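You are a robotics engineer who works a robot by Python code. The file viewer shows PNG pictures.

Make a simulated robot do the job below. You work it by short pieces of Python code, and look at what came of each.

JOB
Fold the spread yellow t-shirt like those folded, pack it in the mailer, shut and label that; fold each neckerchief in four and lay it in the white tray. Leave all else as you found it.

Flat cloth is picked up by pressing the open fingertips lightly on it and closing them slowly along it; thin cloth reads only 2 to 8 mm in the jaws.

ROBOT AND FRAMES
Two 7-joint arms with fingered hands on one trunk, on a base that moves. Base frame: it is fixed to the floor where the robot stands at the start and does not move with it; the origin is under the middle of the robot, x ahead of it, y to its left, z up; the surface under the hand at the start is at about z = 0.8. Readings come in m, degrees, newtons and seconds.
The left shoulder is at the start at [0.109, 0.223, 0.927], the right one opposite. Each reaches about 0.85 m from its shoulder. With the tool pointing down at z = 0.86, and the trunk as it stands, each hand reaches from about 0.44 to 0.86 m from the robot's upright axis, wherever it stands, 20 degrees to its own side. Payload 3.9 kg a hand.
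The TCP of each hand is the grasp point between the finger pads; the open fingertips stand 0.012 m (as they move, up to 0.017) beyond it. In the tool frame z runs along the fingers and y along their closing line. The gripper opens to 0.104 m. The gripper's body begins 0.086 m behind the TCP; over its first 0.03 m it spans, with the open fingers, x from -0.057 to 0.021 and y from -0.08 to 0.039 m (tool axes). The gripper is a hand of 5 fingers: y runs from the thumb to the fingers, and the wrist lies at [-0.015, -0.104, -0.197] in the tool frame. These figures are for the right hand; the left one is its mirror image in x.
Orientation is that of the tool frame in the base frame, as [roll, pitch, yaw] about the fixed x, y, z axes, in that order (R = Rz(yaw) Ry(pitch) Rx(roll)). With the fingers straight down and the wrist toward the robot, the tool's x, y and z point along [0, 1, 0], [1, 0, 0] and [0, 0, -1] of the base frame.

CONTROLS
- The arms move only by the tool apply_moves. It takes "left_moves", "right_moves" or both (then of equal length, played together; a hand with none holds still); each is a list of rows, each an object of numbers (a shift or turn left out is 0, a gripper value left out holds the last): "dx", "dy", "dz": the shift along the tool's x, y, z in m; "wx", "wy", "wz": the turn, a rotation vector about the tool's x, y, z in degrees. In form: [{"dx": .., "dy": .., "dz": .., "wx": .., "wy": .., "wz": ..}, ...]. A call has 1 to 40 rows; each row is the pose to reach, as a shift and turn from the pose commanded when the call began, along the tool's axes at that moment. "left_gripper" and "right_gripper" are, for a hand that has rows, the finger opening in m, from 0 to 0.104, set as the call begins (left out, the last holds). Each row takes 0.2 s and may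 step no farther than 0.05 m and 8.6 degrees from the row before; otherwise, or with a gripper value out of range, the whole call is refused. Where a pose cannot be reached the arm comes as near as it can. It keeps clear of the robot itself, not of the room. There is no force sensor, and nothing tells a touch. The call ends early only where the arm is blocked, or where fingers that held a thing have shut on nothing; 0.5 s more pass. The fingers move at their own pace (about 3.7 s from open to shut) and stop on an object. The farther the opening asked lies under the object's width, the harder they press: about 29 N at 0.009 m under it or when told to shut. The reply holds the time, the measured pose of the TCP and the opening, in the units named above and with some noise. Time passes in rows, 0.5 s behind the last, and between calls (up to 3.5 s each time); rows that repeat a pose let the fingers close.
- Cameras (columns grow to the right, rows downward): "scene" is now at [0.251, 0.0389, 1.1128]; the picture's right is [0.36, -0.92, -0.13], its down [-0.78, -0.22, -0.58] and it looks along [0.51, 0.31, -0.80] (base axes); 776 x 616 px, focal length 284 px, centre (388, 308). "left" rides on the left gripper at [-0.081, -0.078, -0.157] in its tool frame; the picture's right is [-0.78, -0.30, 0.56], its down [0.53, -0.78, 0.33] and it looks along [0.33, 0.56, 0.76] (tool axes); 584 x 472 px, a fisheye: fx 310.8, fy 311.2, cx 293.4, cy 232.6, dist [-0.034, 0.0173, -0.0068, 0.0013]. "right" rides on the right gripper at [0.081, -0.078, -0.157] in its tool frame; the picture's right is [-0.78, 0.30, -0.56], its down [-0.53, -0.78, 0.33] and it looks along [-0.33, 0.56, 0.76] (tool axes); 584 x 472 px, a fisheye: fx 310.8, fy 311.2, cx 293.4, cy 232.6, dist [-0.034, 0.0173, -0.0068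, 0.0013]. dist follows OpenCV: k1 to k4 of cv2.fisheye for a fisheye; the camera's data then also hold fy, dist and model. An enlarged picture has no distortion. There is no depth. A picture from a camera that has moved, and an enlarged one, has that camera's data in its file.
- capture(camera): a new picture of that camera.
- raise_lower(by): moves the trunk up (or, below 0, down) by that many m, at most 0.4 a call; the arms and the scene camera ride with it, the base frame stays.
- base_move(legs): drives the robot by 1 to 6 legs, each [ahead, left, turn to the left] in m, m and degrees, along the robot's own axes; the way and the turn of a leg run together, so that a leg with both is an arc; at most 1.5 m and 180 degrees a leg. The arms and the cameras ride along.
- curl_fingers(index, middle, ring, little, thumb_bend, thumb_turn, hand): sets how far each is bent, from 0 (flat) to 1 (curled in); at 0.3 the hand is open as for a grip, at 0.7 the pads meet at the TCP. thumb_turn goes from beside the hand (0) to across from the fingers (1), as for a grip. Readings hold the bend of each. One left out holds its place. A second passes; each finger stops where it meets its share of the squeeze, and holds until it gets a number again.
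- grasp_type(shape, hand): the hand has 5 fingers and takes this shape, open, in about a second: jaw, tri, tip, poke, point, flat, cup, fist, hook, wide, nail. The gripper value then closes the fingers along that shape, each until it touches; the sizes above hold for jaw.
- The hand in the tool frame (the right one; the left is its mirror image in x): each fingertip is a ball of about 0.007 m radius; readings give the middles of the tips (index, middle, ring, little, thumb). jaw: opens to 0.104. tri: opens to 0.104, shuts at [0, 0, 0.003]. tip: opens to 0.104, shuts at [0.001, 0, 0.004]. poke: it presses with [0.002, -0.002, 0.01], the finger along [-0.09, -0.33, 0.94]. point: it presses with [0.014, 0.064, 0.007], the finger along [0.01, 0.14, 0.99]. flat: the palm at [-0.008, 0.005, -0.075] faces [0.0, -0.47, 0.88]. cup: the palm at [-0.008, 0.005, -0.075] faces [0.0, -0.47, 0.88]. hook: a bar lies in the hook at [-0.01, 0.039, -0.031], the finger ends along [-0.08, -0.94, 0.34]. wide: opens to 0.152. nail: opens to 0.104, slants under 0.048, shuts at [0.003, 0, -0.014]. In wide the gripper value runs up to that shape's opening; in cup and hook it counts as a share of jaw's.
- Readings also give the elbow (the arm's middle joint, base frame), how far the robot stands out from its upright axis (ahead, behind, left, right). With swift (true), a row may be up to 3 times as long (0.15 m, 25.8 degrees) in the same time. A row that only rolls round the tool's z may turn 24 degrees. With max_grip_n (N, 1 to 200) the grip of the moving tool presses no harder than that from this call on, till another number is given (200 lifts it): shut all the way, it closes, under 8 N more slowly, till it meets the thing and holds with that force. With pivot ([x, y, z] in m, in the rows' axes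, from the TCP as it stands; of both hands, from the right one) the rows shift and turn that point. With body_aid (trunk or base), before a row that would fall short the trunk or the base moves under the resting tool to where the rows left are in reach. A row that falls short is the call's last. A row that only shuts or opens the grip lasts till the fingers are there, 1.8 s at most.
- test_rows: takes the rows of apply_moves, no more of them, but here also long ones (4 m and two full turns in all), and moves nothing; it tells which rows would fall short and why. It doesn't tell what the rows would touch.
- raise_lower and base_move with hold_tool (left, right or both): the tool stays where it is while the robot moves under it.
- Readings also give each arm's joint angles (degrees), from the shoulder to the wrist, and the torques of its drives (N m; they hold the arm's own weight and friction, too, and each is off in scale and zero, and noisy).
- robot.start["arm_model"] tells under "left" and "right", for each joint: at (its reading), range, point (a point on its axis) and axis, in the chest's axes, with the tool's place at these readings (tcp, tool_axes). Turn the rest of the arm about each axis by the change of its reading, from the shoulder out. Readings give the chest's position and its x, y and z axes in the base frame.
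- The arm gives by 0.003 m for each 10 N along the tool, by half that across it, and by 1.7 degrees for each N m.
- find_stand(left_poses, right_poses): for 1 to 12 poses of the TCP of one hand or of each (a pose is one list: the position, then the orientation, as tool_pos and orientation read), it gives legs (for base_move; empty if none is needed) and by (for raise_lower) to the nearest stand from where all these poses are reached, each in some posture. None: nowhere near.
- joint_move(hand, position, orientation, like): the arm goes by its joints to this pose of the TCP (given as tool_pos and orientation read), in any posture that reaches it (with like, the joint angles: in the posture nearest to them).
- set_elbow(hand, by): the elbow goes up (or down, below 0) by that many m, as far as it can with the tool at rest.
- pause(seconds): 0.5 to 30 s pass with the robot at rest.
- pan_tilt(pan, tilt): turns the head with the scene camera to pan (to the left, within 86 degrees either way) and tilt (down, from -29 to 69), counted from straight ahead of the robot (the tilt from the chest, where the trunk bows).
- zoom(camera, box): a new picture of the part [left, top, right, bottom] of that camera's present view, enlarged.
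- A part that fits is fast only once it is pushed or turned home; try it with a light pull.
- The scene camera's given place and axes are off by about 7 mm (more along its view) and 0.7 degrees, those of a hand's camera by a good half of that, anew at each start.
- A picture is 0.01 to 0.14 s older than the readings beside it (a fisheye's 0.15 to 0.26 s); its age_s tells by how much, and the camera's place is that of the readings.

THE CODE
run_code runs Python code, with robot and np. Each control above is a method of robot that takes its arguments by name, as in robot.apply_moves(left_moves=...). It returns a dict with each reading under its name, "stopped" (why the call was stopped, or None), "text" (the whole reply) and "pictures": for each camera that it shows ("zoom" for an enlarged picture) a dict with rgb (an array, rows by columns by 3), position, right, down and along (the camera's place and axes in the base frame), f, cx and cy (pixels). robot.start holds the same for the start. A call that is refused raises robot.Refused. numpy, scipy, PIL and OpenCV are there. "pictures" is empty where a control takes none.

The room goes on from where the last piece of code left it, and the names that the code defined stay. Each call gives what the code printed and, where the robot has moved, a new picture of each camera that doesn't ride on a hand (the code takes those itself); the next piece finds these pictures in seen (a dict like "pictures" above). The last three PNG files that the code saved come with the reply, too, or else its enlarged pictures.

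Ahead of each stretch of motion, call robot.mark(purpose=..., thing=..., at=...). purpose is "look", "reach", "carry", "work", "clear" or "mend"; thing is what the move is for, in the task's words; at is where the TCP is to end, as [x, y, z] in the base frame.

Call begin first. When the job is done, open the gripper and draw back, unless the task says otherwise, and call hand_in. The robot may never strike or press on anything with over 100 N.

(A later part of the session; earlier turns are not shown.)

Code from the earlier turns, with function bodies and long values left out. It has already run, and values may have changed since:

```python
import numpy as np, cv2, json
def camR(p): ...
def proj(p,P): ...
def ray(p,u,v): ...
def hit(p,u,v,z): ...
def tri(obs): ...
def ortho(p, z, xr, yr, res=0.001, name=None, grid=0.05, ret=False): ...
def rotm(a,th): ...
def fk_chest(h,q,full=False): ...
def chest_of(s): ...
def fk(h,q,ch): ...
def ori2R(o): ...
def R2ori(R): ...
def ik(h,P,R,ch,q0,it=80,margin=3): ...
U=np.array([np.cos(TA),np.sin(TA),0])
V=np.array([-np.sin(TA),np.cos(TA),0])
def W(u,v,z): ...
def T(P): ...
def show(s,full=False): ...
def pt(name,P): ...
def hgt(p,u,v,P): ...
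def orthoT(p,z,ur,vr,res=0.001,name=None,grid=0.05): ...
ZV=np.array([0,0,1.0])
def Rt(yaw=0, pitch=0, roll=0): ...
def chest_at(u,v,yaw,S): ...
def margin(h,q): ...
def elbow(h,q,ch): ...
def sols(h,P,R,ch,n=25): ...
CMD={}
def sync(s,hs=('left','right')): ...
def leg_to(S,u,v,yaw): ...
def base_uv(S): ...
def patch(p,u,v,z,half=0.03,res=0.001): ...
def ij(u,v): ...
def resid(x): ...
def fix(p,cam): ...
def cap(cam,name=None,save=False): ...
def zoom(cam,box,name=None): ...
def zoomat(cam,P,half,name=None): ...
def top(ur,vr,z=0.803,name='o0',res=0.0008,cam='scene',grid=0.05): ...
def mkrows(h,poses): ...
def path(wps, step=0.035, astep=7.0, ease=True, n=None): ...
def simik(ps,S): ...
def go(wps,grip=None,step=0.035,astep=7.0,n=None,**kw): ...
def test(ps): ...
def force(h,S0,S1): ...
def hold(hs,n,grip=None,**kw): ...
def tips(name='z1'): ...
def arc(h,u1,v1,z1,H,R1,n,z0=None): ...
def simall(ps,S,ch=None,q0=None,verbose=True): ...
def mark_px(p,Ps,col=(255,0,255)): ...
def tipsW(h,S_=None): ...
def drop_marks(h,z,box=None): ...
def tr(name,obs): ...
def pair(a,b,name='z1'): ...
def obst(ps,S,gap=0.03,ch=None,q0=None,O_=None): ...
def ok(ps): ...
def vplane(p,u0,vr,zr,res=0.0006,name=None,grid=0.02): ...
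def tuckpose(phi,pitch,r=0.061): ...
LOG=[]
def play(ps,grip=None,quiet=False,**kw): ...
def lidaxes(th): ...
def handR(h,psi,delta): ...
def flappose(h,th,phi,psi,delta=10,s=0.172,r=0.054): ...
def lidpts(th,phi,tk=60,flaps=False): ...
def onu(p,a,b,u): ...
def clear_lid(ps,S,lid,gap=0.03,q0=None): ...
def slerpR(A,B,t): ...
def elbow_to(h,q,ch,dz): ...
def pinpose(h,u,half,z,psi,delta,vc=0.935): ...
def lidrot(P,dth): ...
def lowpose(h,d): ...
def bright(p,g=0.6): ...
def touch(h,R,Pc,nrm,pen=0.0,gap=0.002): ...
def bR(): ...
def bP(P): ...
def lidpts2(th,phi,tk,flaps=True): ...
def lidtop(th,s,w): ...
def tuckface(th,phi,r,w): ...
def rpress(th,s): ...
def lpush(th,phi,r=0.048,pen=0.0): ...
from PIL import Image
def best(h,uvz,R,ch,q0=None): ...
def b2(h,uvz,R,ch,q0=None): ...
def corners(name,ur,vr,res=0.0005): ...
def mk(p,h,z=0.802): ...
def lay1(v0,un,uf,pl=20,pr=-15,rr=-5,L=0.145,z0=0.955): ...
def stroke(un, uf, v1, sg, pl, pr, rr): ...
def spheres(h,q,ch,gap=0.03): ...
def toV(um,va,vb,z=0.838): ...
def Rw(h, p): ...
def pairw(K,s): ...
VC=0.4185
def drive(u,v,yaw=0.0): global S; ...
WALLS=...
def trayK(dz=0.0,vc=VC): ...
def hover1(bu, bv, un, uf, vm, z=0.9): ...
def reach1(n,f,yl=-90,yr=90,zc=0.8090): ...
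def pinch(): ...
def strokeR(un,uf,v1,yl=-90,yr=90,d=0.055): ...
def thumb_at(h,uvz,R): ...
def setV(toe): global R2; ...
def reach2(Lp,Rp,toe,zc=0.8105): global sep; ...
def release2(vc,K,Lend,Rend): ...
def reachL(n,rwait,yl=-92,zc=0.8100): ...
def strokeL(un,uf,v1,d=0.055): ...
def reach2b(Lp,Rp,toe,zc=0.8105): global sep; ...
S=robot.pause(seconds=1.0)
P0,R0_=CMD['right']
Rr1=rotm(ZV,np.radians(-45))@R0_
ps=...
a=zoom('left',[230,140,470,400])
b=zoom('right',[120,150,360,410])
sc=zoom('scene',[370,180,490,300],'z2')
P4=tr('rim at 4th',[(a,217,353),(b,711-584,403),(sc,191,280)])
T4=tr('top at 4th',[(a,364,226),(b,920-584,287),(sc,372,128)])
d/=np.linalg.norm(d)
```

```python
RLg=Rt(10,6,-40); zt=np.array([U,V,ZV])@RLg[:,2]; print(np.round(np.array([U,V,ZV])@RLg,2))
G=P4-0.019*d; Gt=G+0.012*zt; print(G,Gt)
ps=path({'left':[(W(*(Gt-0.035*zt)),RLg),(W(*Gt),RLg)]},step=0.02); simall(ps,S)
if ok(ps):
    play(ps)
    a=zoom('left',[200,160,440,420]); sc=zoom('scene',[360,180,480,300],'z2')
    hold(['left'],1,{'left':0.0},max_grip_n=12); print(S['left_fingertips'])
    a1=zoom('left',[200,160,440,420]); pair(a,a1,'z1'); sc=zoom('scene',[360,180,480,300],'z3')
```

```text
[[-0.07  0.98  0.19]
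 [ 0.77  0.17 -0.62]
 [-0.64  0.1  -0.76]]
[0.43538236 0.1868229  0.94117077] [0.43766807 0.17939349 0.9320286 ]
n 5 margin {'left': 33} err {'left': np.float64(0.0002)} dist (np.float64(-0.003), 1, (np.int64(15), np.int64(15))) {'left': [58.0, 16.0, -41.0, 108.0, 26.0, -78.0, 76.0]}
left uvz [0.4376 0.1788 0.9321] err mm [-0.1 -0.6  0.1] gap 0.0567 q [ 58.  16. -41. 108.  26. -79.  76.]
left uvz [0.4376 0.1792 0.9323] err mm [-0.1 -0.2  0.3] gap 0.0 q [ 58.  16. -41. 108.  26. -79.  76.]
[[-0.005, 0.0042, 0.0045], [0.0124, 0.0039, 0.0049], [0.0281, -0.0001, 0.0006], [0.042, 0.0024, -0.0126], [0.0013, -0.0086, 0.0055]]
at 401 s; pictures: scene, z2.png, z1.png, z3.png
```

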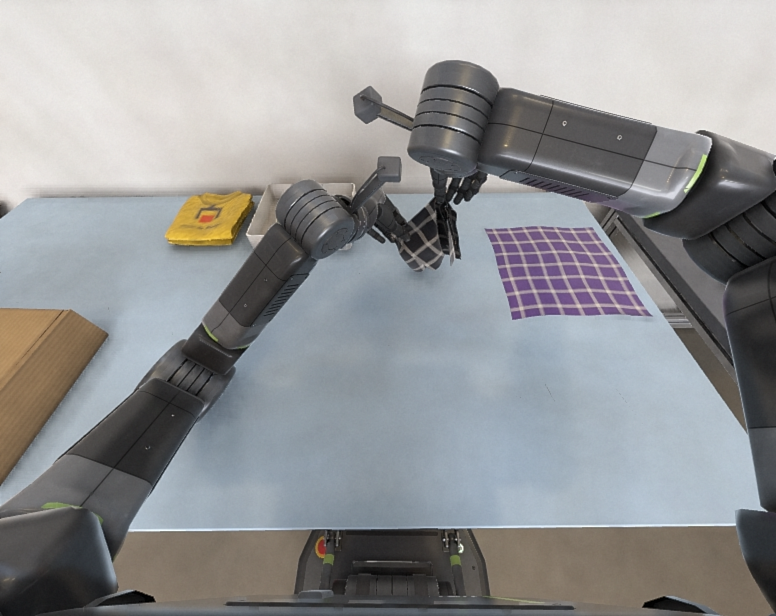

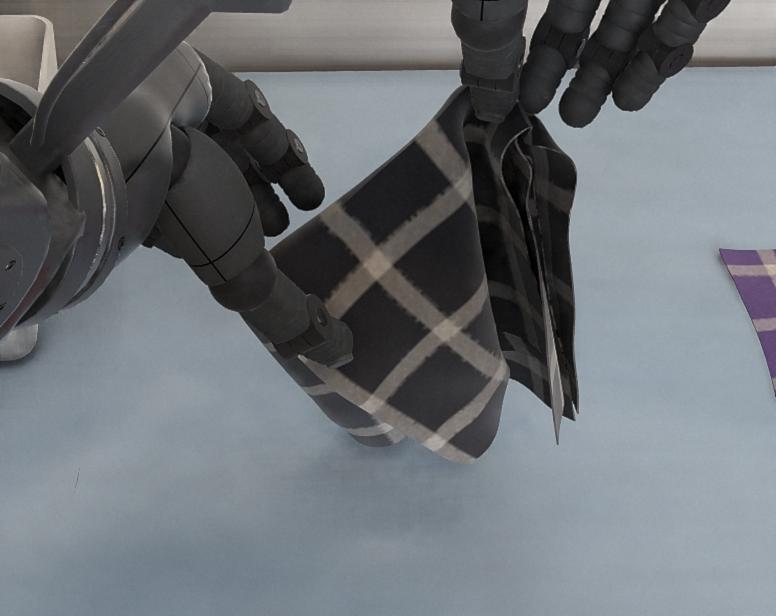

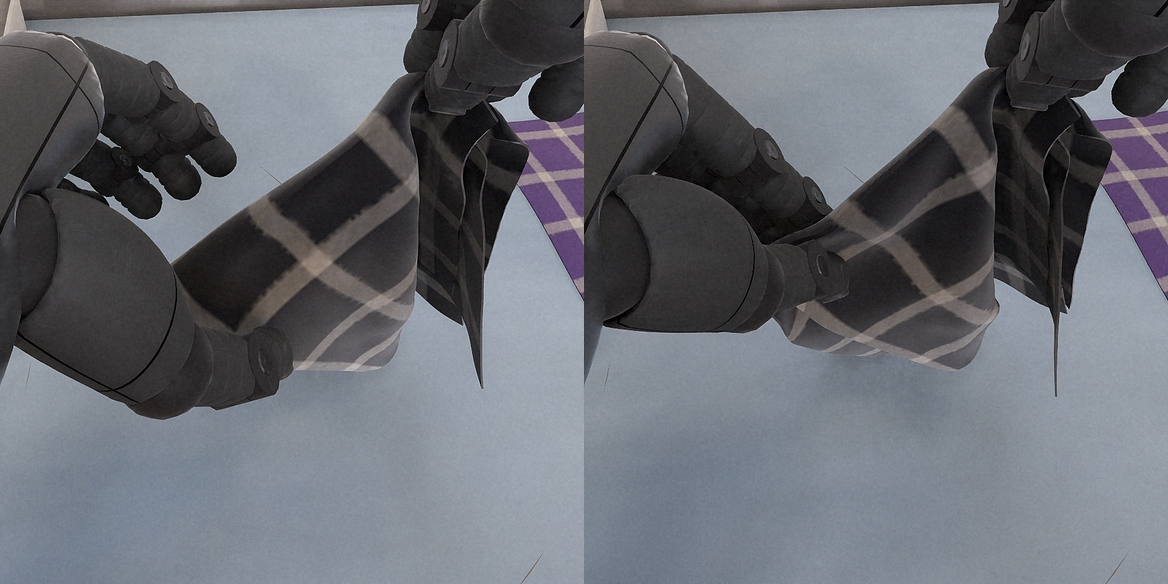

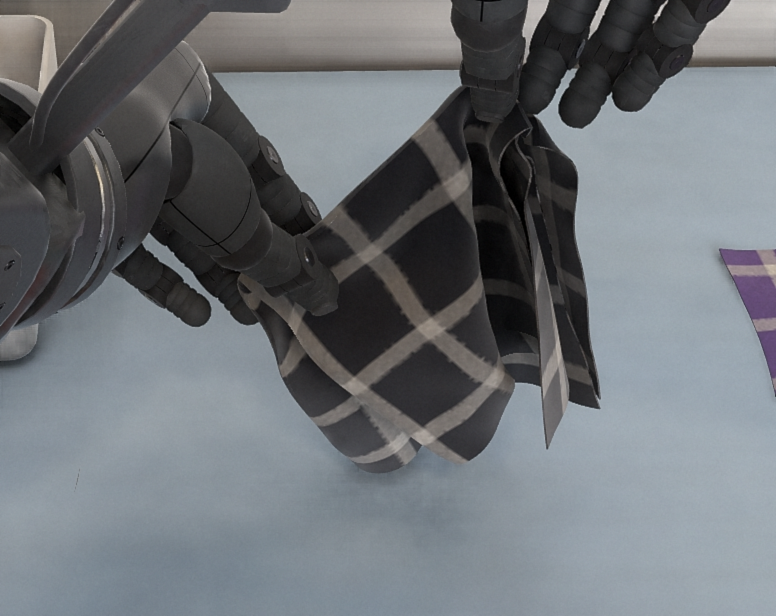

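```python
sep=0.089; setV(17.5); DZL=-0.014
def pairw(K,s,dzl=None):
    dzl=DZL if dzl is None else dzl
    off=lambda p:np.array([-dzl*np.sin(np.radians(p))*0.5,0,dzl*np.cos(np.radians(p))])
    return {'left':[(W(*(np.array([u,v+s/2,z])+off(p))),Rw('left',p)) for u,v,z,p in K],'right':[(W(u,v-s/2,z),Rw('right',p)) for u,v,z,p in K]}
end=pairw([(0.445,0.19,1.018,10)],sep)
l0,r0=T(CMD['left'][0]),T(CMD['right'][0]); l1,r1=T(end['left'][0][0]),T(end['right'][0][0]); d0,d1=l0-r0,l1-r1
w={'left':[],'right':[]}
for f in (0.25,0.5,0.75,1.0):
    r=r0+(r1-r0)*f; dd=d0*(1-f)+d1*f; dd=dd/np.linalg.norm(dd)*(np.linalg.norm(d0)*(1-f)+np.linalg.norm(d1)*f)
    w['right'].append((W(*r),slerpR(CMD['right'][1],end['right'][0][1],min(1,f*1.25)))); w['left'].append((W(*(r+dd)),slerpR(CMD['left'][1],end['left'][0][1],f**1.4)))
ps=path(w,step=0.015,astep=5); simall(ps,S)
for k in range(len(ps['left'])): simall({h:ps[h][k:k+1] for h in ps},S)
```

```text
n 13 margin {'left': 28, 'right': 16} err {'left': np.float64(0.0003), 'right': np.float64(0.0002)} dist (np.float64(-0.02), 4, (np.int64(15), np.int64(15))) {'left': [78.0, 22.0, -45.0, 101.0, 45.0, -87.0, 41.0], 'right': [103.0, 35.0, -77.0, 101.0, 64.0, -66.0, 53.0]}
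n 1 margin {'left': 36, 'right': 16} err {'left': np.float64(0.0001), 'right': np.float64(0.0002)} dist (np.float64(0.007), 0, (np.int64(15), np.int64(17))) {'left': [58.0, 16.0, -40.0, 108.0, 27.0, -79.0, 75.0], 'right': [105.0, 25.0, -83.0, 101.0, 47.0, -99.0, 96.0]}
n 1 margin {'left': 36, 'right': 19} err {'left': np.float64(0.0), 'right': np.float64(0.0)} dist (np.float64(-0.002), 0, (np.int64(15), np.int64(15))) {'left': [59.0, 17.0, -40.0, 108.0, 28.0, -79.0, 73.0], 'right': [105.0, 26.0, -82.0, 102.0, 48.0, -96.0, 93.0]}
n 1 margin {'left': 35, 'right': 23} err {'left': np.float64(0.0), 'right': np.float64(0.0)} dist (np.float64(-0.01), 0, (np.int64(15), np.int64(15))) {'left': [60.0, 18.0, -40.0, 108.0, 30.0, -80.0, 71.0], 'right': [105.0, 28.0, -82.0, 103.0, 48.0, -92.0, 89.0]}
n 1 margin {'left': 34, 'right': 27} err {'left': np.float64(0.0), 'right': np.float64(0.0002)} dist (np.float64(-0.016), 0, (np.int64(15), np.int64(15))) {'left': [62.0, 19.0, -40.0, 107.0, 32.0, -81.0, 69.0], 'right': [105.0, 30.0, -81.0, 104.0, 49.0, -88.0, 85.0]}
n 1 margin {'left': 34, 'right': 31} err {'left': np.float64(0.0), 'right': np.float64(0.0)} dist (np.float64(-0.02), 0, (np.int64(15), np.int64(15))) {'left': [63.0, 19.0, -40.0, 107.0, 33.0, -81.0, 67.0], 'right': [105.0, 31.0, -81.0, 104.0, 51.0, -84.0, 81.0]}
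n 1 margin {'left': 33, 'right': 35} err {'left': np.float64(0.0), 'right': np.float64(0.0)} dist (np.float64(-0.02), 0, (np.int64(15), np.int64(15))) {'left': [65.0, 20.0, -41.0, 107.0, 35.0, -82.0, 64.0], 'right': [104.0, 32.0, -80.0, 104.0, 52.0, -80.0, 76.0]}
n 1 margin {'left': 33, 'right': 38} err {'left': np.float64(0.0001), 'right': np.float64(0.0001)} dist (np.float64(-0.017), 0, (np.int64(15), np.int64(15))) {'left': [67.0, 21.0, -41.0, 106.0, 37.0, -82.0, 61.0], 'right': [104.0, 34.0, -80.0, 104.0, 54.0, -77.0, 72.0]}
n 1 margin {'left': 32, 'right': 40} err {'left': np.float64(0.0003), 'right': np.float64(0.0)} dist (np.float64(-0.012), 0, (np.int64(15), np.int64(15))) {'left': [69.0, 21.0, -42.0, 105.0, 38.0, -83.0, 58.0], 'right': [104.0, 35.0, -79.0, 104.0, 57.0, -73.0, 66.0]}
n 1 margin {'left': 31, 'right': 41} err {'left': np.float64(0.0), 'right': np.float64(0.0)} dist (np.float64(-0.006), 0, (np.int64(15), np.int64(15))) {'left': [71.0, 22.0, -42.0, 105.0, 40.0, -84.0, 55.0], 'right': [103.0, 36.0, -79.0, 103.0, 60.0, -69.0, 61.0]}
n 1 margin {'left': 31, 'right': 42} err {'left': np.float64(0.0), 'right': np.float64(0.0001)} dist (np.float64(-0.002), 0, (np.int64(15), np.int64(15))) {'left': [73.0, 22.0, -43.0, 104.0, 42.0, -84.0, 51.0], 'right': [103.0, 36.0, -78.0, 102.0, 62.0, -67.0, 56.0]}
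n 1 margin {'left': 30, 'right': 42} err {'left': np.float64(0.0), 'right': np.float64(0.0001)} dist (np.float64(-0.004), 0, (np.int64(15), np.int64(15))) {'left': [75.0, 22.0, -44.0, 103.0, 43.0, -85.0, 47.0], 'right': [103.0, 36.0, -78.0, 102.0, 63.0, -66.0, 55.0]}
n 1 margin {'left': 29, 'right': 43} err {'left': np.float64(0.0002), 'right': np.float64(0.0001)} dist (np.float64(-0.005), 0, (np.int64(15), np.int64(15))) {'left': [77.0, 22.0, -45.0, 102.0, 45.0, -86.0, 43.0], 'right': [104.0, 36.0, -78.0, 101.0, 64.0, -66.0, 54.0]}
n 1 margin {'left': 29, 'right': 43} err {'left': np.float64(0.0), 'right': np.float64(0.0001)} dist (np.float64(-0.006), 0, (np.int64(15), np.int64(15))) {'left': [78.0, 22.0, -45.0, 101.0, 45.0, -86.0, 41.0], 'right': [104.0, 36.0, -78.0, 101.0, 64.0, -66.0, 54.0]}
at 401 s; pictures: none, as the robot has not moved
```

```python
w={'left':[],'right':[]}
for f,yl,rl in ((0.25,-2,-39),(0.5,-12,-33),(0.75,-17,-22),(1.0,None,None)):
    r=r0+(r1-r0)*f; dd=d0*(1-f)+d1*f; dd=dd/np.linalg.norm(dd)*(np.linalg.norm(d0)*(1-f)+np.linalg.norm(d1)*f)
    w['right'].append((W(*r),slerpR(CMD['right'][1],end['right'][0][1],min(1,f*1.4)))); w['left'].append((W(*(r+dd)),end['left'][0][1] if yl is None else Rt(yl,6+7*f,rl)))
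ps=path(w,step=0.015,astep=5); q=simall(ps,S)
def mind(ps):
    ch=chest_of(S); q={h:np.array(S[h+'_joint angles']) for h in ps}; out=[]
    for i in range(len(ps['left'])):
        for h in ps: q[h],e=ik(h,*ps[h][i],ch,q[h])
        a,ra=spheres('left',q['left'],ch); b,rb=spheres('right',q['right'],ch); out.append((np.linalg.norm(a[:,None]-b[None],axis=2)-ra[:,None]-rb[None]).min())
    return np.round(out,3)
m=mind(ps); print(m)
if m.min()>-0.011 and ok(ps):
    play(ps)
    print(S['left_fingertips'],S['right_fingertips'])
    sc=zoom('scene',[315,130,475,300],'z2')
    a=cap('left'); b=cap('right'); pair(a,b,'z1')
```

```text
n 14 margin {'left': 29, 'right': 16} err {'left': np.float64(0.0002), 'right': np.float64(0.0003)} dist (np.float64(-0.007), 2, (np.int64(15), np.int64(15))) {'left': [79.0, 23.0, -46.0, 101.0, 46.0, -86.0, 42.0], 'right': [103.0, 35.0, -77.0, 101.0, 64.0, -66.0, 53.0]}
[ 0.007 -0.003 -0.007 -0.005 -0.001  0.007  0.016  0.023  0.026  0.03
  0.024  0.012 -0.001 -0.006]
left uvz [0.4464 0.2342 1.0041] err mm [ 0.2 -0.3 -0.1] gap 0.0 q [ 79.  23. -46. 101.  46. -86.  42.]
right uvz [0.4455 0.1454 1.0179] err mm [ 0.5 -0.1 -0.1] gap 0.0 q [102.  36. -76. 101.  64. -67.  53.]
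[[-0.005, 0.0042, 0.0045], [0.0124, 0.0039, 0.0049], [0.0281, -0.0001, 0.0006], [0.042, 0.0024, -0.0126], [0.0013, -0.0086, 0.0055]] [[0.0079, 0.0018, 0.0039], [-0.0139, 0.0028, 0.0053], [-0.0288, -0.0005, -0.0003], [-0.042, 0.0008, -0.0126], [-0.0026, -0.004, 0.0011]]
at 405 s; pictures: scene, z2.png, z1.png
```

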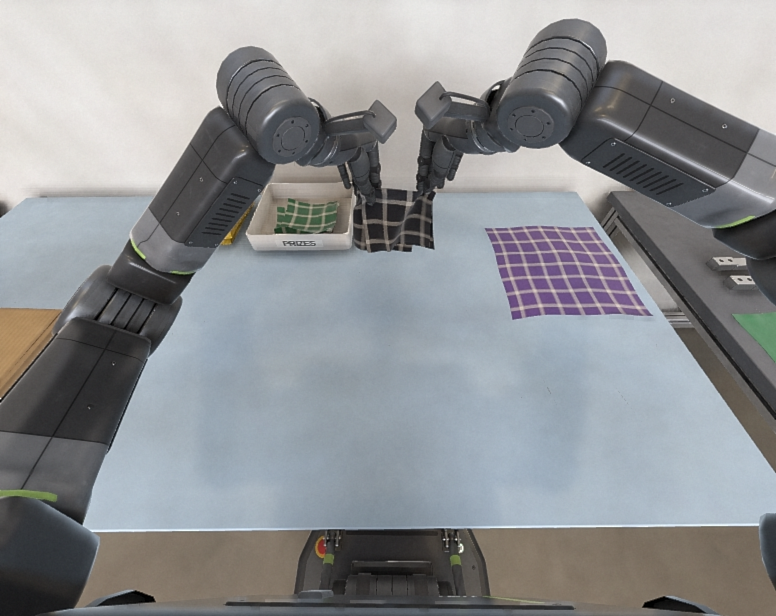

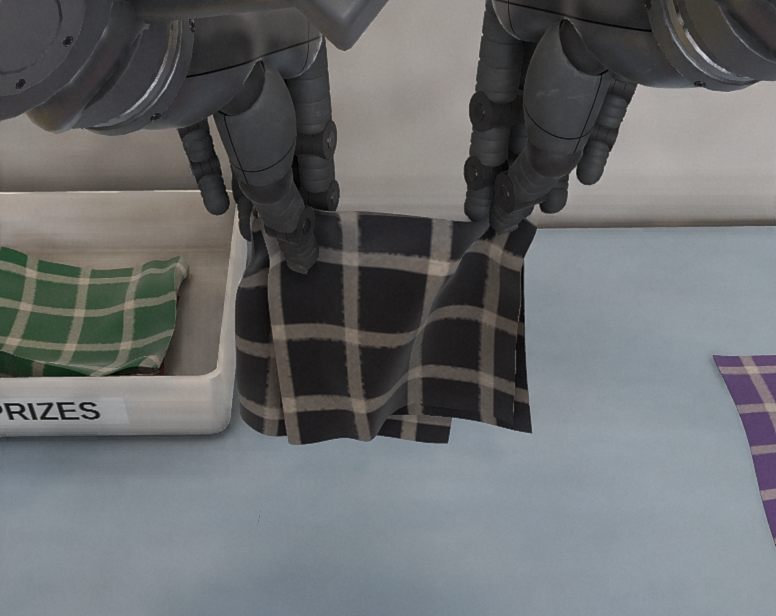

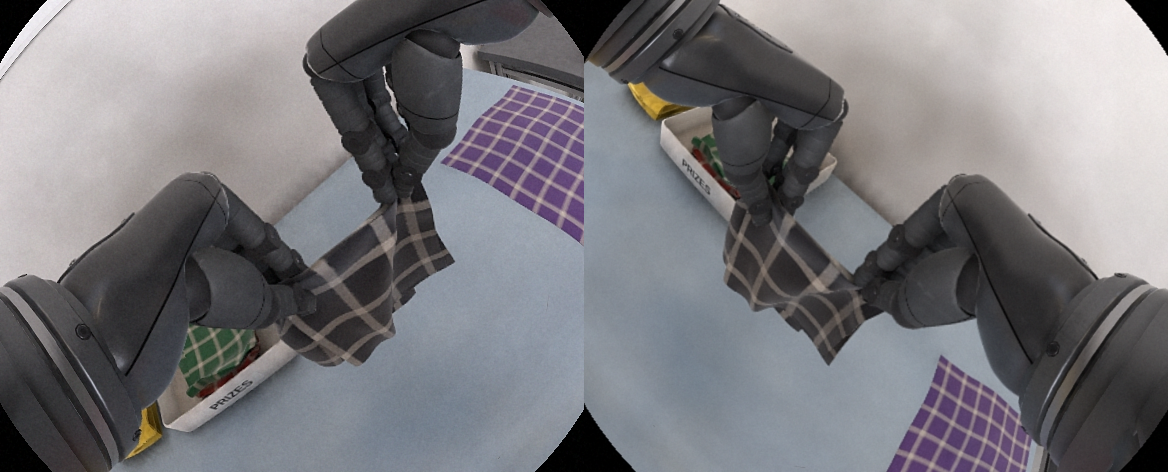

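```python
robot.mark(purpose='carry',thing='black neckerchief',at=W(0.595,VC,0.85).tolist())
drive(-0.132,VC+0.003)
print(S['left_fingertips'],S['right_fingertips'])
sc=zoom('scene',[315,130,475,300],'z2')
a=zoom('left',[250,160,490,400]); b=zoom('right',[100,160,340,400]); pair(a,b,'z1')
```

```text
None [-0.135  0.423 -0.4  ] -0.4 406.8
left [0.45   0.4564 1.0047] 0.0
right [0.4489 0.368  1.0182] 0.0
[[-0.005, 0.0042, 0.0045], [0.0124, 0.0039, 0.0049], [0.0281, -0.0001, 0.0006], [0.042, 0.0024, -0.0126], [0.0013, -0.0086, 0.0055]] [[0.0079, 0.0018, 0.0039], [-0.0139, 0.0028, 0.0053], [-0.0288, -0.0005, -0.0003], [-0.042, 0.0008, -0.0126], [-0.0026, -0.004, 0.0011]]
at 407 s; pictures: scene, z2.png, z1.png
```

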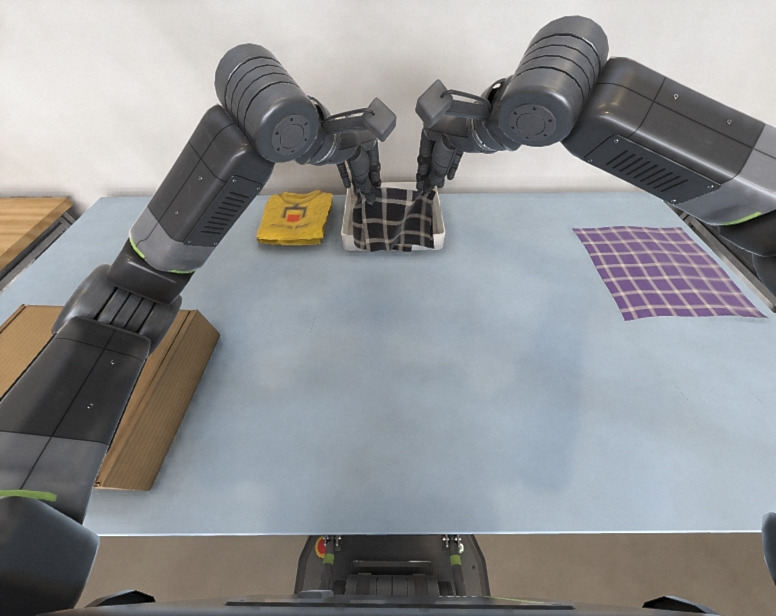

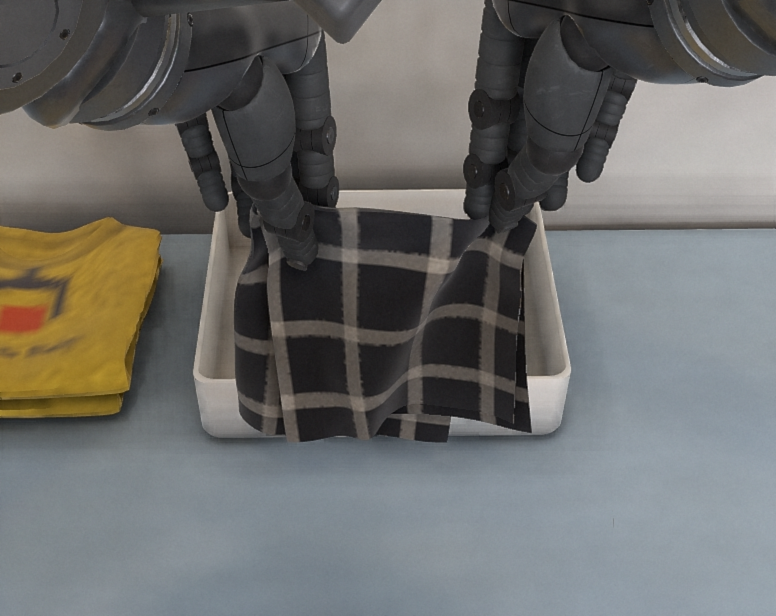

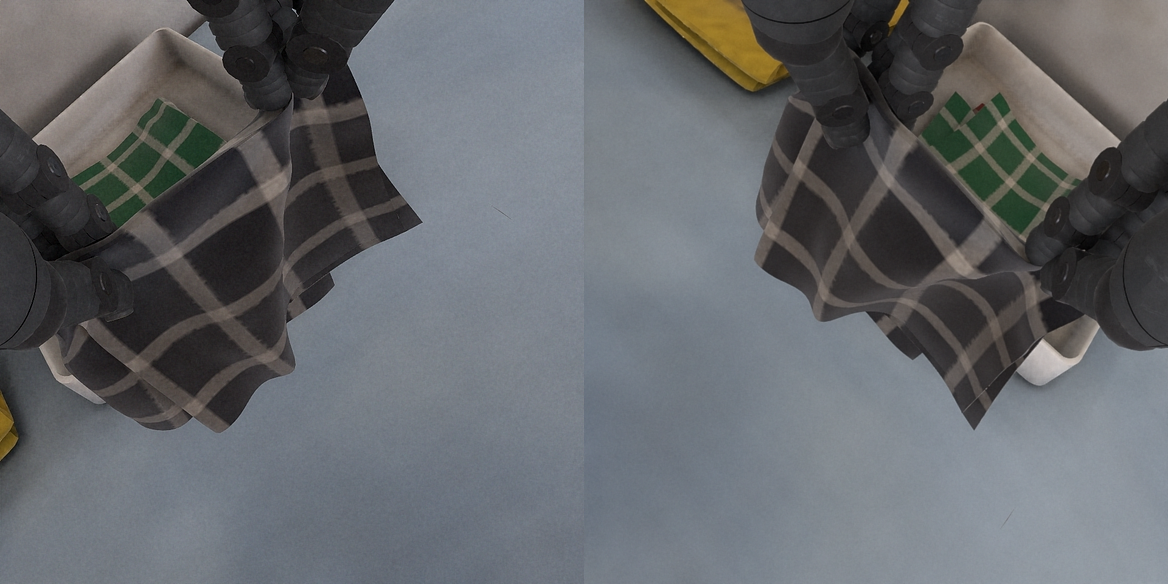

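```python
tr('near free',[(a,421,222),(b,975-584,430),(sc,531,432)])
tr('far free',[(a,333,284),(b,913-584,359),(sc,447,442)])
tr('near fold',[(a,220,432),(b,757-584,262),(sc,290,443)])
tr('far fold',[(a,165,430),(sc,262,432)])
tr('flute tip',[(a,294,371),(b,820-584,321),(sc,366,440)])
tr('top right',[(a,350,70),(sc,535,222)])
tr('top left',[(b,792-584,98),(sc,262,213)])
print(T(tipsW('left'))[[0,4]],T(tipsW('right'))[[0,4]])
```

```text
near free [0.445  0.3354 0.8812] [0.0002 0.0007 0.0008]
far free [0.4608 0.3804 0.8595] [0.0003 0.0002 0.0003]
near fold [0.4331 0.468  0.8842] [0.0004 0.0007 0.0008]
far fold [0.4542 0.4882 0.8742] [0.002 0.002]
flute tip [0.43   0.4261 0.8892] [0.0008 0.0009 0.0012]
top right [0.4364 0.353  1.0106] [0.0023 0.0023]
top left [0.4203 0.4672 1.0235] [0.0049 0.0049]
[[0.45302439 0.4495508  1.00198883]
 [0.44335848 0.45898321 0.99728459]] [[0.44850958 0.3766592  1.01589397]
 [0.44623123 0.36455387 1.0158978 ]]
at 407 s; pictures: none, as the robot has not moved
```

```python
sep=0.092; vc=0.412
K=[(0.56,vc,1.027,20),(0.66,vc,1.016,31),(0.713,vc,0.992,38),(0.715,vc,0.972,38),(0.70,vc,0.948,34),(0.668,vc,0.915,27),(0.634,vc,0.885,17),(0.600,vc,0.859,8)]
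p1=path(pairw(K[:3],sep),step=0.028); old=dict(CMD)
for h in p1: CMD[h]=p1[h][-1]
p2=path(pairw(K[3:],sep),step=0.02); CMD.update(old)
ps={h:p1[h]+p2[h] for h in p1}
simall(ps,S); obst(ps,S,0.0,O_=WALLS)
if ok(ps): play(ps,max_grip_n=12)
a=cap('left'); b=cap('right'); pair(a,b,'z1')
sc=zoom('scene',[330,150,460,260],'z2')
```

```text
n 22 margin {'left': 24, 'right': 30} err {'left': np.float64(0.0002), 'right': np.float64(0.0003)} dist (np.float64(-0.006), 0, (np.int64(15), np.int64(15))) {'left': [75.0, 11.0, -50.0, 56.0, 46.0, -54.0, 18.0], 'right': [89.0, 18.0, -81.0, 57.0, 68.0, -43.0, 27.0]}
left {'front': (0.033, 21, 6), 'left': (0.028, 21, 3), 'wall': (0.038, 11, 2)}
right {'front': (0.044, 21, 5), 'right': (0.022, 21, 3), 'wall': (0.042, 11, 2)}
left uvz [0.6008 0.4571 0.8459] err mm [-0.1 -0.9  0.8] gap 0.0 q [ 75.  11. -50.  56.  45. -55.  18.]
right uvz [0.6008 0.3653 0.8591] err mm [ 0.8 -0.7  0.1] gap 0.0 q [ 89.  19. -80.  58.  67. -43.  28.]
at 413 s; pictures: scene, z1.png, z2.png
```

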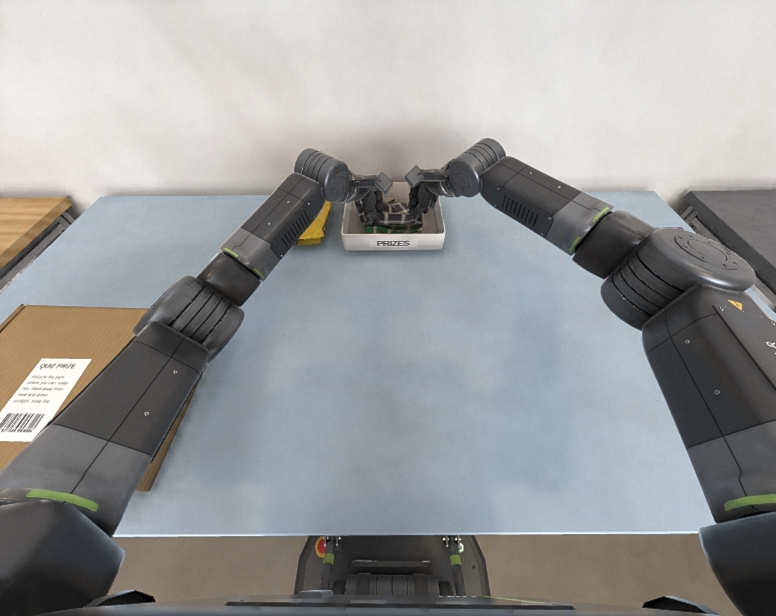

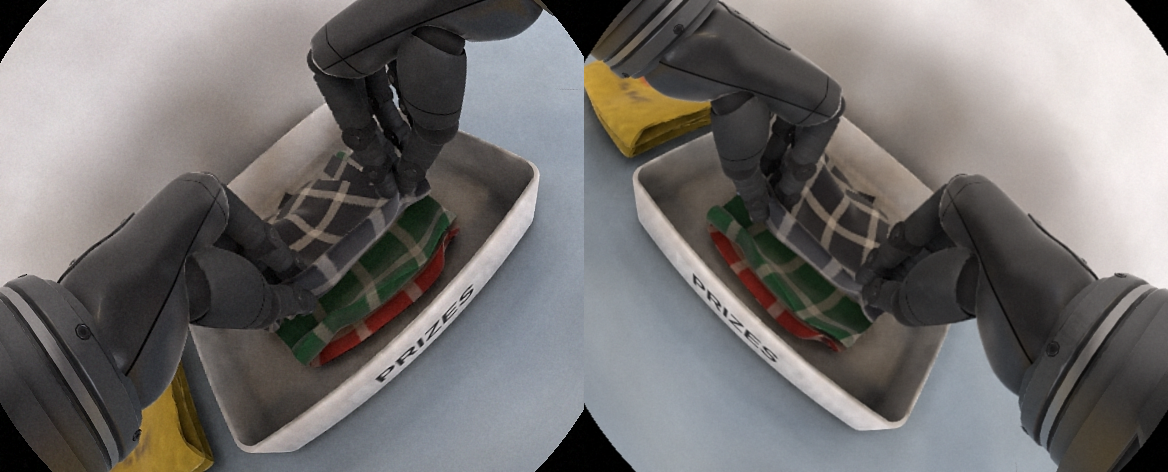

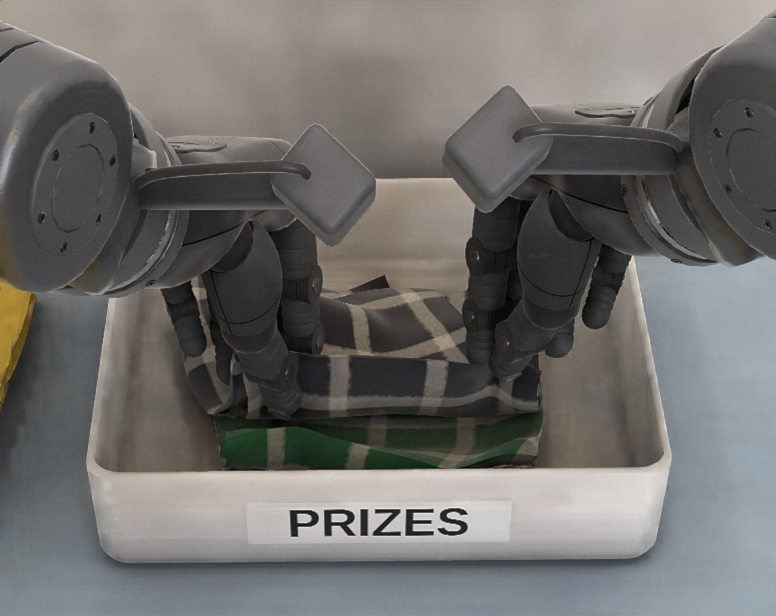

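```python
a2=zoom('left',[240,130,440,330]); b2_=zoom('right',[150,130,350,330]); pair(a2,b2_,'z1')
im=orthoT(a2,0.825,(0.54,0.76),(0.29,0.55),0.0004,None); im2=orthoT(b2_,0.825,(0.54,0.76),(0.29,0.55),0.0004,None)
Image.fromarray(np.hstack([im,im2])).save('o1.png')
```

```text
at 413 s; pictures: z1.png, o1.png
```

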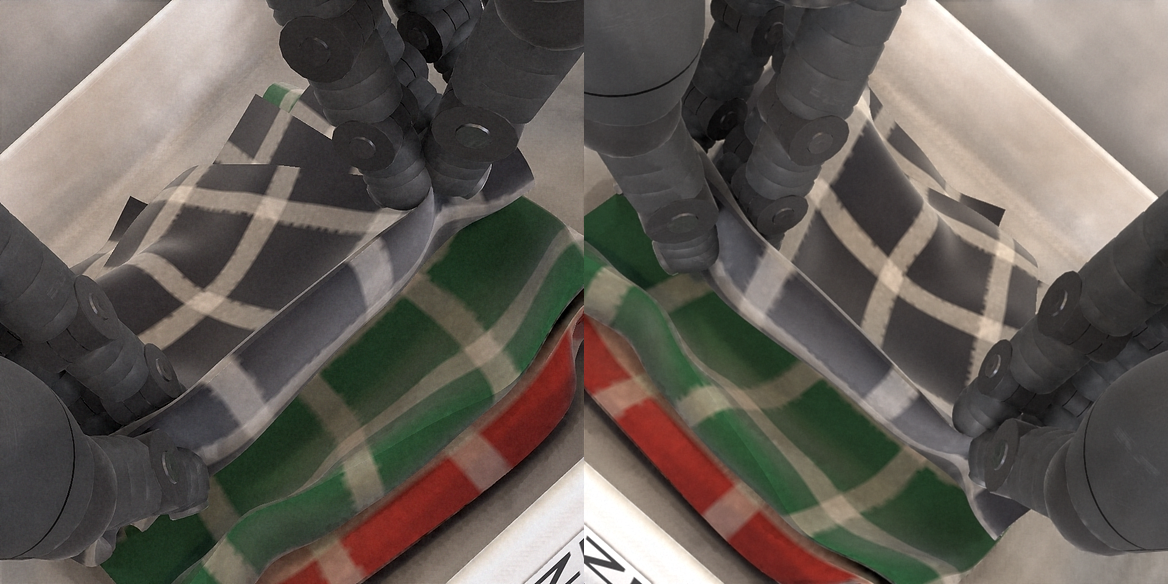

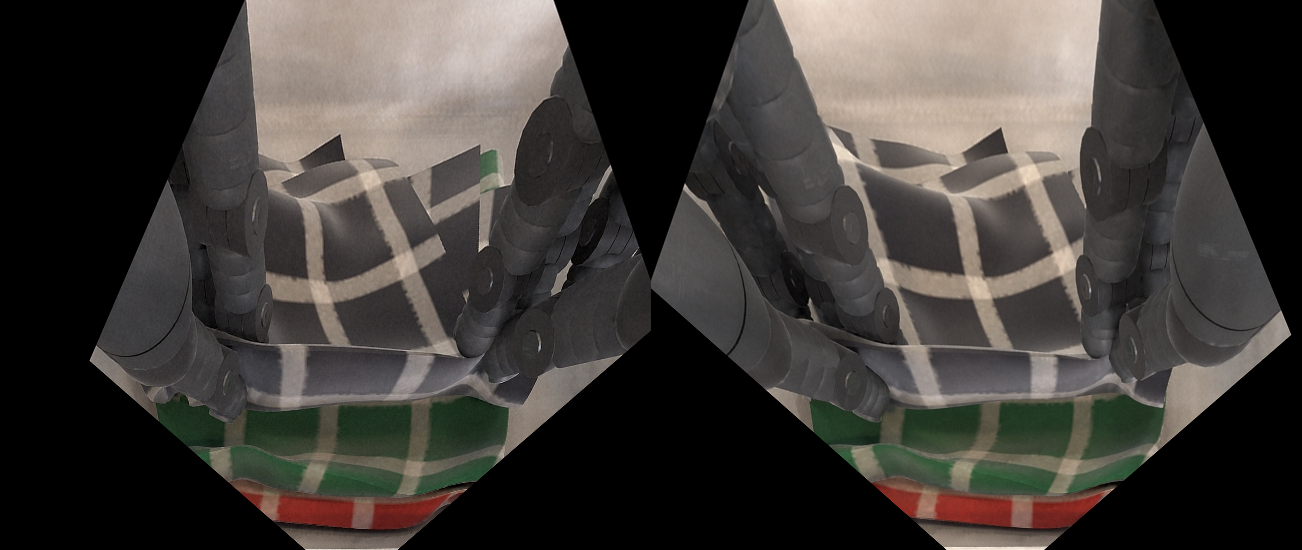

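```python
K=[(0.628,vc,0.905,14),(0.66,vc,0.97,24),(0.645,vc,1.022,24),(0.56,vc,1.032,18),(0.478,vc,1.018,13),(0.452,vc,0.975,14)]
K2=[(0.432,vc,0.937,16),(0.397,vc,0.898,18),(0.352,vc,0.861,18),(0.305,vc,0.835,16)]
p1=path(pairw(K,sep),step=0.026); old=dict(CMD)
for h in p1: CMD[h]=p1[h][-1]
p2=path(pairw(K2,sep),step=0.02); CMD.update(old)
ps={h:p1[h]+p2[h] for h in p1}
simall(ps,S); obst(ps,S,0.0,O_=WALLS)
robot.mark(purpose='mend',thing='black neckerchief',at=W(0.305,vc,0.83).tolist())
if ok(p1):
    play(p1)
    sc=zoom('scene',[315,130,475,300],'z2')
    a=cap('left'); b=cap('right'); pair(a,b,'z1')
```

```text
n 29 margin {'left': 10, 'right': 8} err {'left': np.float64(0.0002), 'right': np.float64(0.0002)} dist (np.float64(-0.004), 6, (np.int64(15), np.int64(15))) {'left': [46.0, 35.0, -58.0, 134.0, 12.0, -78.0, 57.0], 'right': [78.0, 45.0, -89.0, 136.0, 17.0, -71.0, 82.0]}
left {'front': (0.045, 0, 6), 'left': (0.032, 0, 3)}
right {'right': (0.031, 0, 3)}
left uvz [0.4535 0.4575 0.9619] err mm [-0.2 -0.5  0.5] gap 0.0 q [ 73.  25. -48. 105.  39. -80.  42.]
right uvz [0.4519 0.365  0.975 ] err mm [-0.1 -1.   0. ] gap 0.0 q [ 98.  38. -79. 106.  54. -62.  58.]
at 417 s; pictures: scene, z2.png, z1.png
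```

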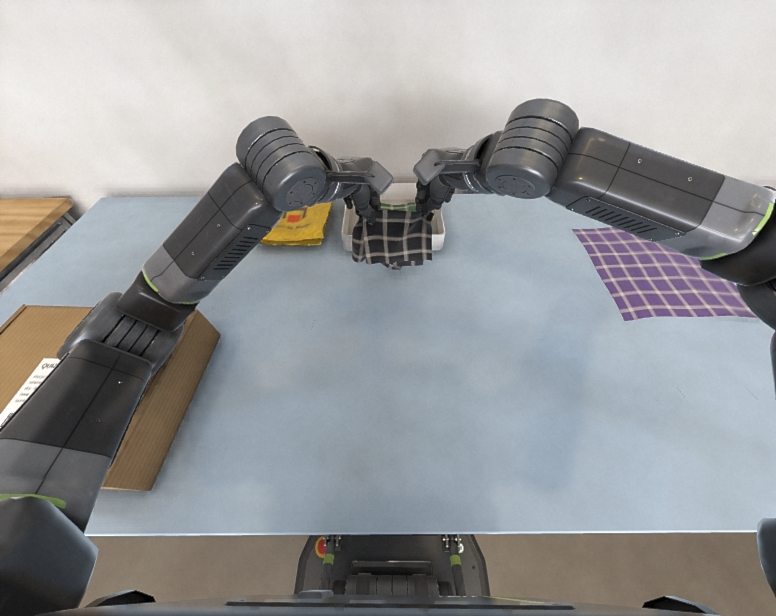

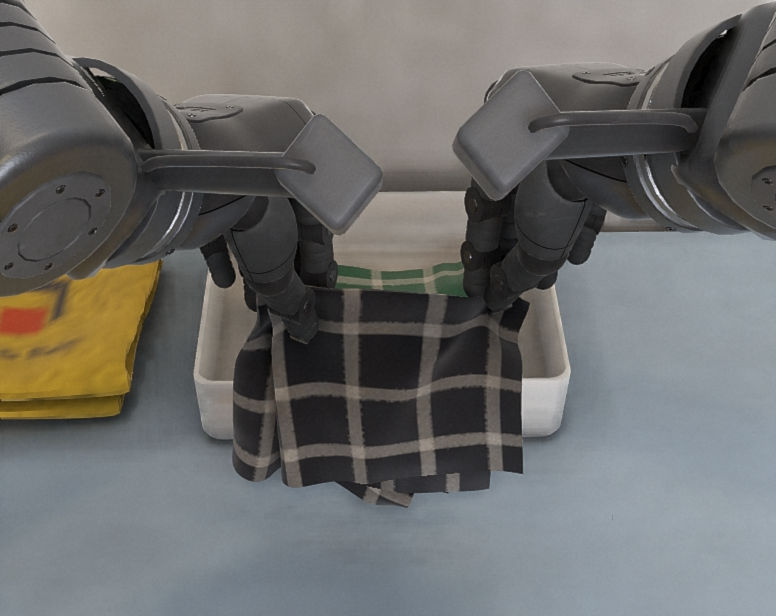

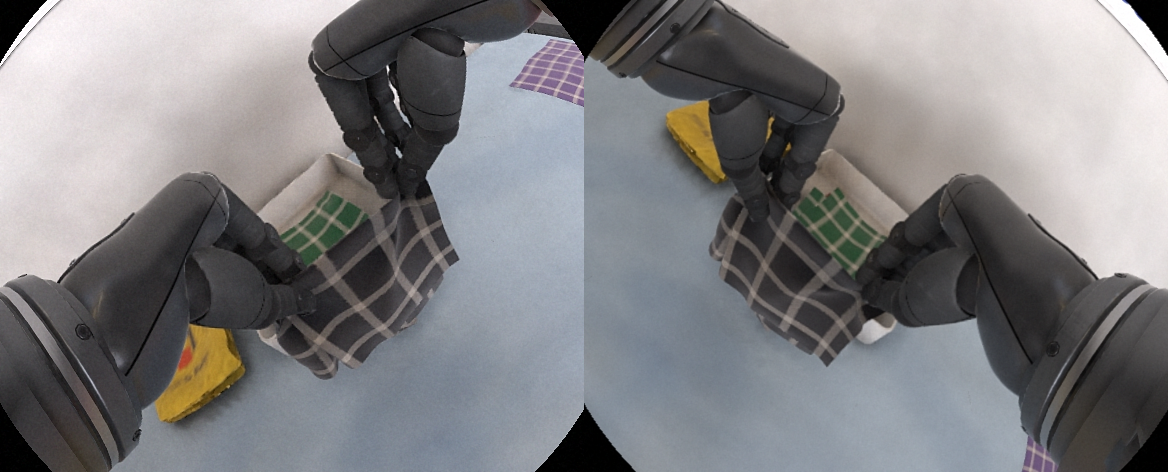

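```python
K2=[(0.44,vc,0.94,14),(0.413,vc,0.90,15),(0.374,vc,0.862,14),(0.33,vc,0.836,12)]
ps=path(pairw(K2,sep),step=0.02); simall(ps,S)
if ok(ps):
    play(ps)
    ps=path({'left':[(W(0.315,vc+0.048,0.822),Rw('left',4)),(W(0.302,vc+0.052,0.826),Rw('left',0)),(W(0.31,vc+0.12,0.89),Rt(-45,0,-5))],'right':[(W(0.315,vc-0.048,0.826),Rw('right',4)),(W(0.302,vc-0.052,0.826),Rw('right',0)),(W(0.33,vc-0.14,0.89),Rt(45,0,5))]},step=0.022)
    ps={h:[CMD[h]]*3+ps[h] for h in ps}; simall(ps,S)
    if ok(ps): play(ps,{'left':0.026,'right':0.026})
top((0.24,0.54),(0.28,0.58),z=0.803,name='o0',res=0.0004)
a=cap('left'); b=cap('right'); pair(a,b,'z1')
```

```text
n 11 margin {'left': 16, 'right': 15} err {'left': np.float64(0.0002), 'right': np.float64(0.0003)} dist (np.float64(-0.003), 10, (np.int64(15), np.int64(15))) {'left': [49.0, 34.0, -56.0, 128.0, 20.0, -77.0, 55.0], 'right': [80.0, 44.0, -87.0, 129.0, 26.0, -67.0, 78.0]}
!! stopped in row 4 (left hand): the arm was blocked; the commanded pose is now the measured one  z of: [130.0, -200.0]
trunk travel left (down, up): [-0.195, 0.196]
robot x, y, heading: [0.1331, 0.3988, 8.0]
stands out: [0.62, 0.42, 0.44, 0.48]
chest position: [0.1456, 0.4007, 1.0781]
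chest axes: [[0.9802, 0.14, -0.1399], [-0.1414, 0.99, 0.0003], [0.1385, 0.0195, 0.9902]]
head pan, tilt: [0.1, 45.0]
stopped in row 4 (left hand): the arm was blocked; the commanded pose is now the measured one
left uvz [0.4419 0.4563 0.9364] err mm [0. 0. 0.] gap 0.0 q [ 71.  28. -53. 109.  36. -76.  46.]
right uvz [0.4392 0.3649 0.939 ] err mm [0. 0. 0.] gap 0.0 q [ 94.  40. -81. 110.  47. -60.  62.]
n 18 margin {'left': 16, 'right': 15} err {'left': np.float64(0.0003), 'right': np.float64(0.0)} dist (np.float64(-0.005), 2, (np.int64(15), np.int64(15))) {'left': [67.0, 47.0, -49.0, 122.0, 71.0, -78.0, 21.0], 'right': [97.0, 58.0, -86.0, 117.0, 86.0, -56.0, 16.0]}
!! stopped in row 6 (left hand): the arm was blocked; the commanded pose is now the measured one  z of: [130.0, -200.0]
trunk travel left (down, up): [-0.196, 0.195]
robot x, y, heading: [0.1331, 0.3986, 8.0]
stands out: [0.62, 0.42, 0.45, 0.49]
chest position: [0.1451, 0.4003, 1.0792]
chest axes: [[0.9804, 0.14, -0.1385], [-0.1413, 0.99, 0.0005], [0.1372, 0.0191, 0.9904]]
head pan, tilt: [0.1, 45.0]
stopped in row 6 (left hand): the arm was blocked; the commanded pose is now the measured one
left uvz [0.4344 0.4557 0.925 ] err mm [0. 0. 0.] gap 0.0273 q [ 71.  30. -57. 111.  35. -73.  50.]
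right uvz [0.4289 0.3644 0.9199] err mm [0. 0. 0.] gap 0.0257 q [ 91.  40. -81. 112.  45. -61.  64.]
at 422 s; pictures: scene, o0.png, z1.png
```

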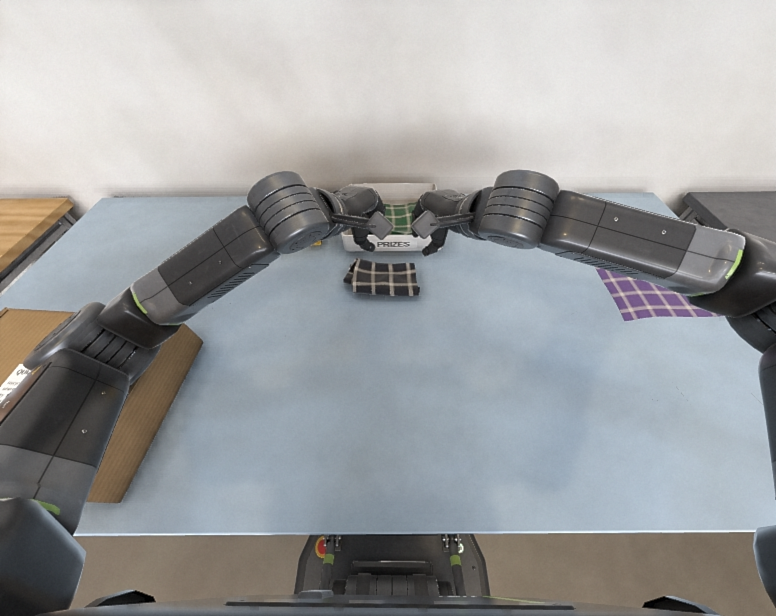

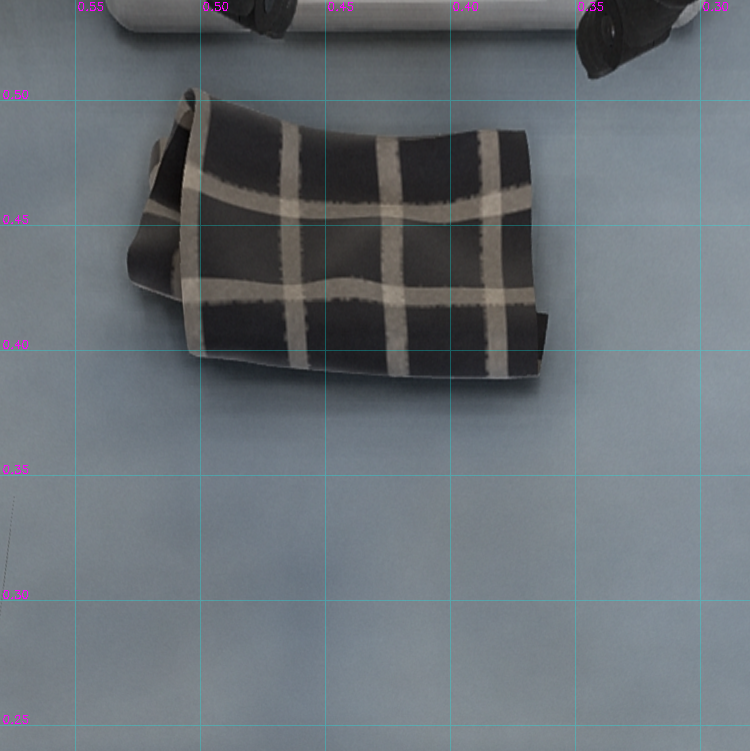

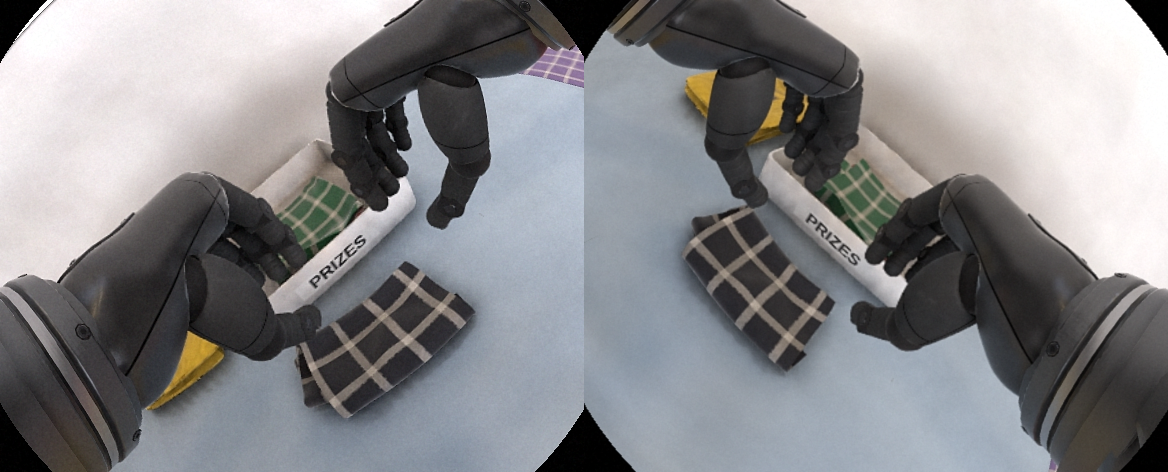

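```python
print('elbow L',np.round(T(S['left_elbow']),3),'R',np.round(T(S['right_elbow']),3),S['left_joint torques'],S['right_joint torques'])
for s in LOG[-5:]: print(s['clock'],np.round(T(s['left_elbow']),3),s['left_joint torques'])
zoom('scene',[0,280,240,520],'z2')
b=cap('right'); Image.fromarray(b['rgb']).save('z1.png')
p=cap('scene')
print('now',T(hit(p,203,342,0.8)),T(hit(p,121,502,0.8)),' before',T(hit(p,220,335,0.8)),T(hit(p,149,489,0.8)))
```

```text
elbow L [0.181 0.797 0.954] R [0.175 0.003 1.048] [14.14, 1.22, 6.38, 2.48, -0.63, 0.73, 0.06] [12.67, -1.57, 6.16, 1.0, -0.94, 0.5, 0.07]
404.3 [0.21  0.536 0.989] [15.38, 0.17, 5.78, 2.01, -0.66, 0.63, 0.07]
412.5 [0.221 0.689 0.958] [18.26, 0.18, 4.42, 4.7, -0.22, 0.78, 0.07]
416.4 [0.196 0.77  0.957] [14.98, 0.47, 5.82, 1.83, -0.65, 0.7, -0.06]
419.1 [0.185 0.786 0.949] [14.68, 0.56, 6.41, 2.53, -0.69, 0.68, 0.07]
422.4 [0.181 0.797 0.954] [14.14, 1.22, 6.38, 2.48, -0.63, 0.73, 0.06]
now [0.27996628 0.78328277 0.8       ] [0.02720344 0.79865209 0.8       ]  before [0.2954408  0.75611964 0.8       ] [0.04251443 0.76731297 0.8       ]
at 422 s; pictures: z2.png, z1.png
```

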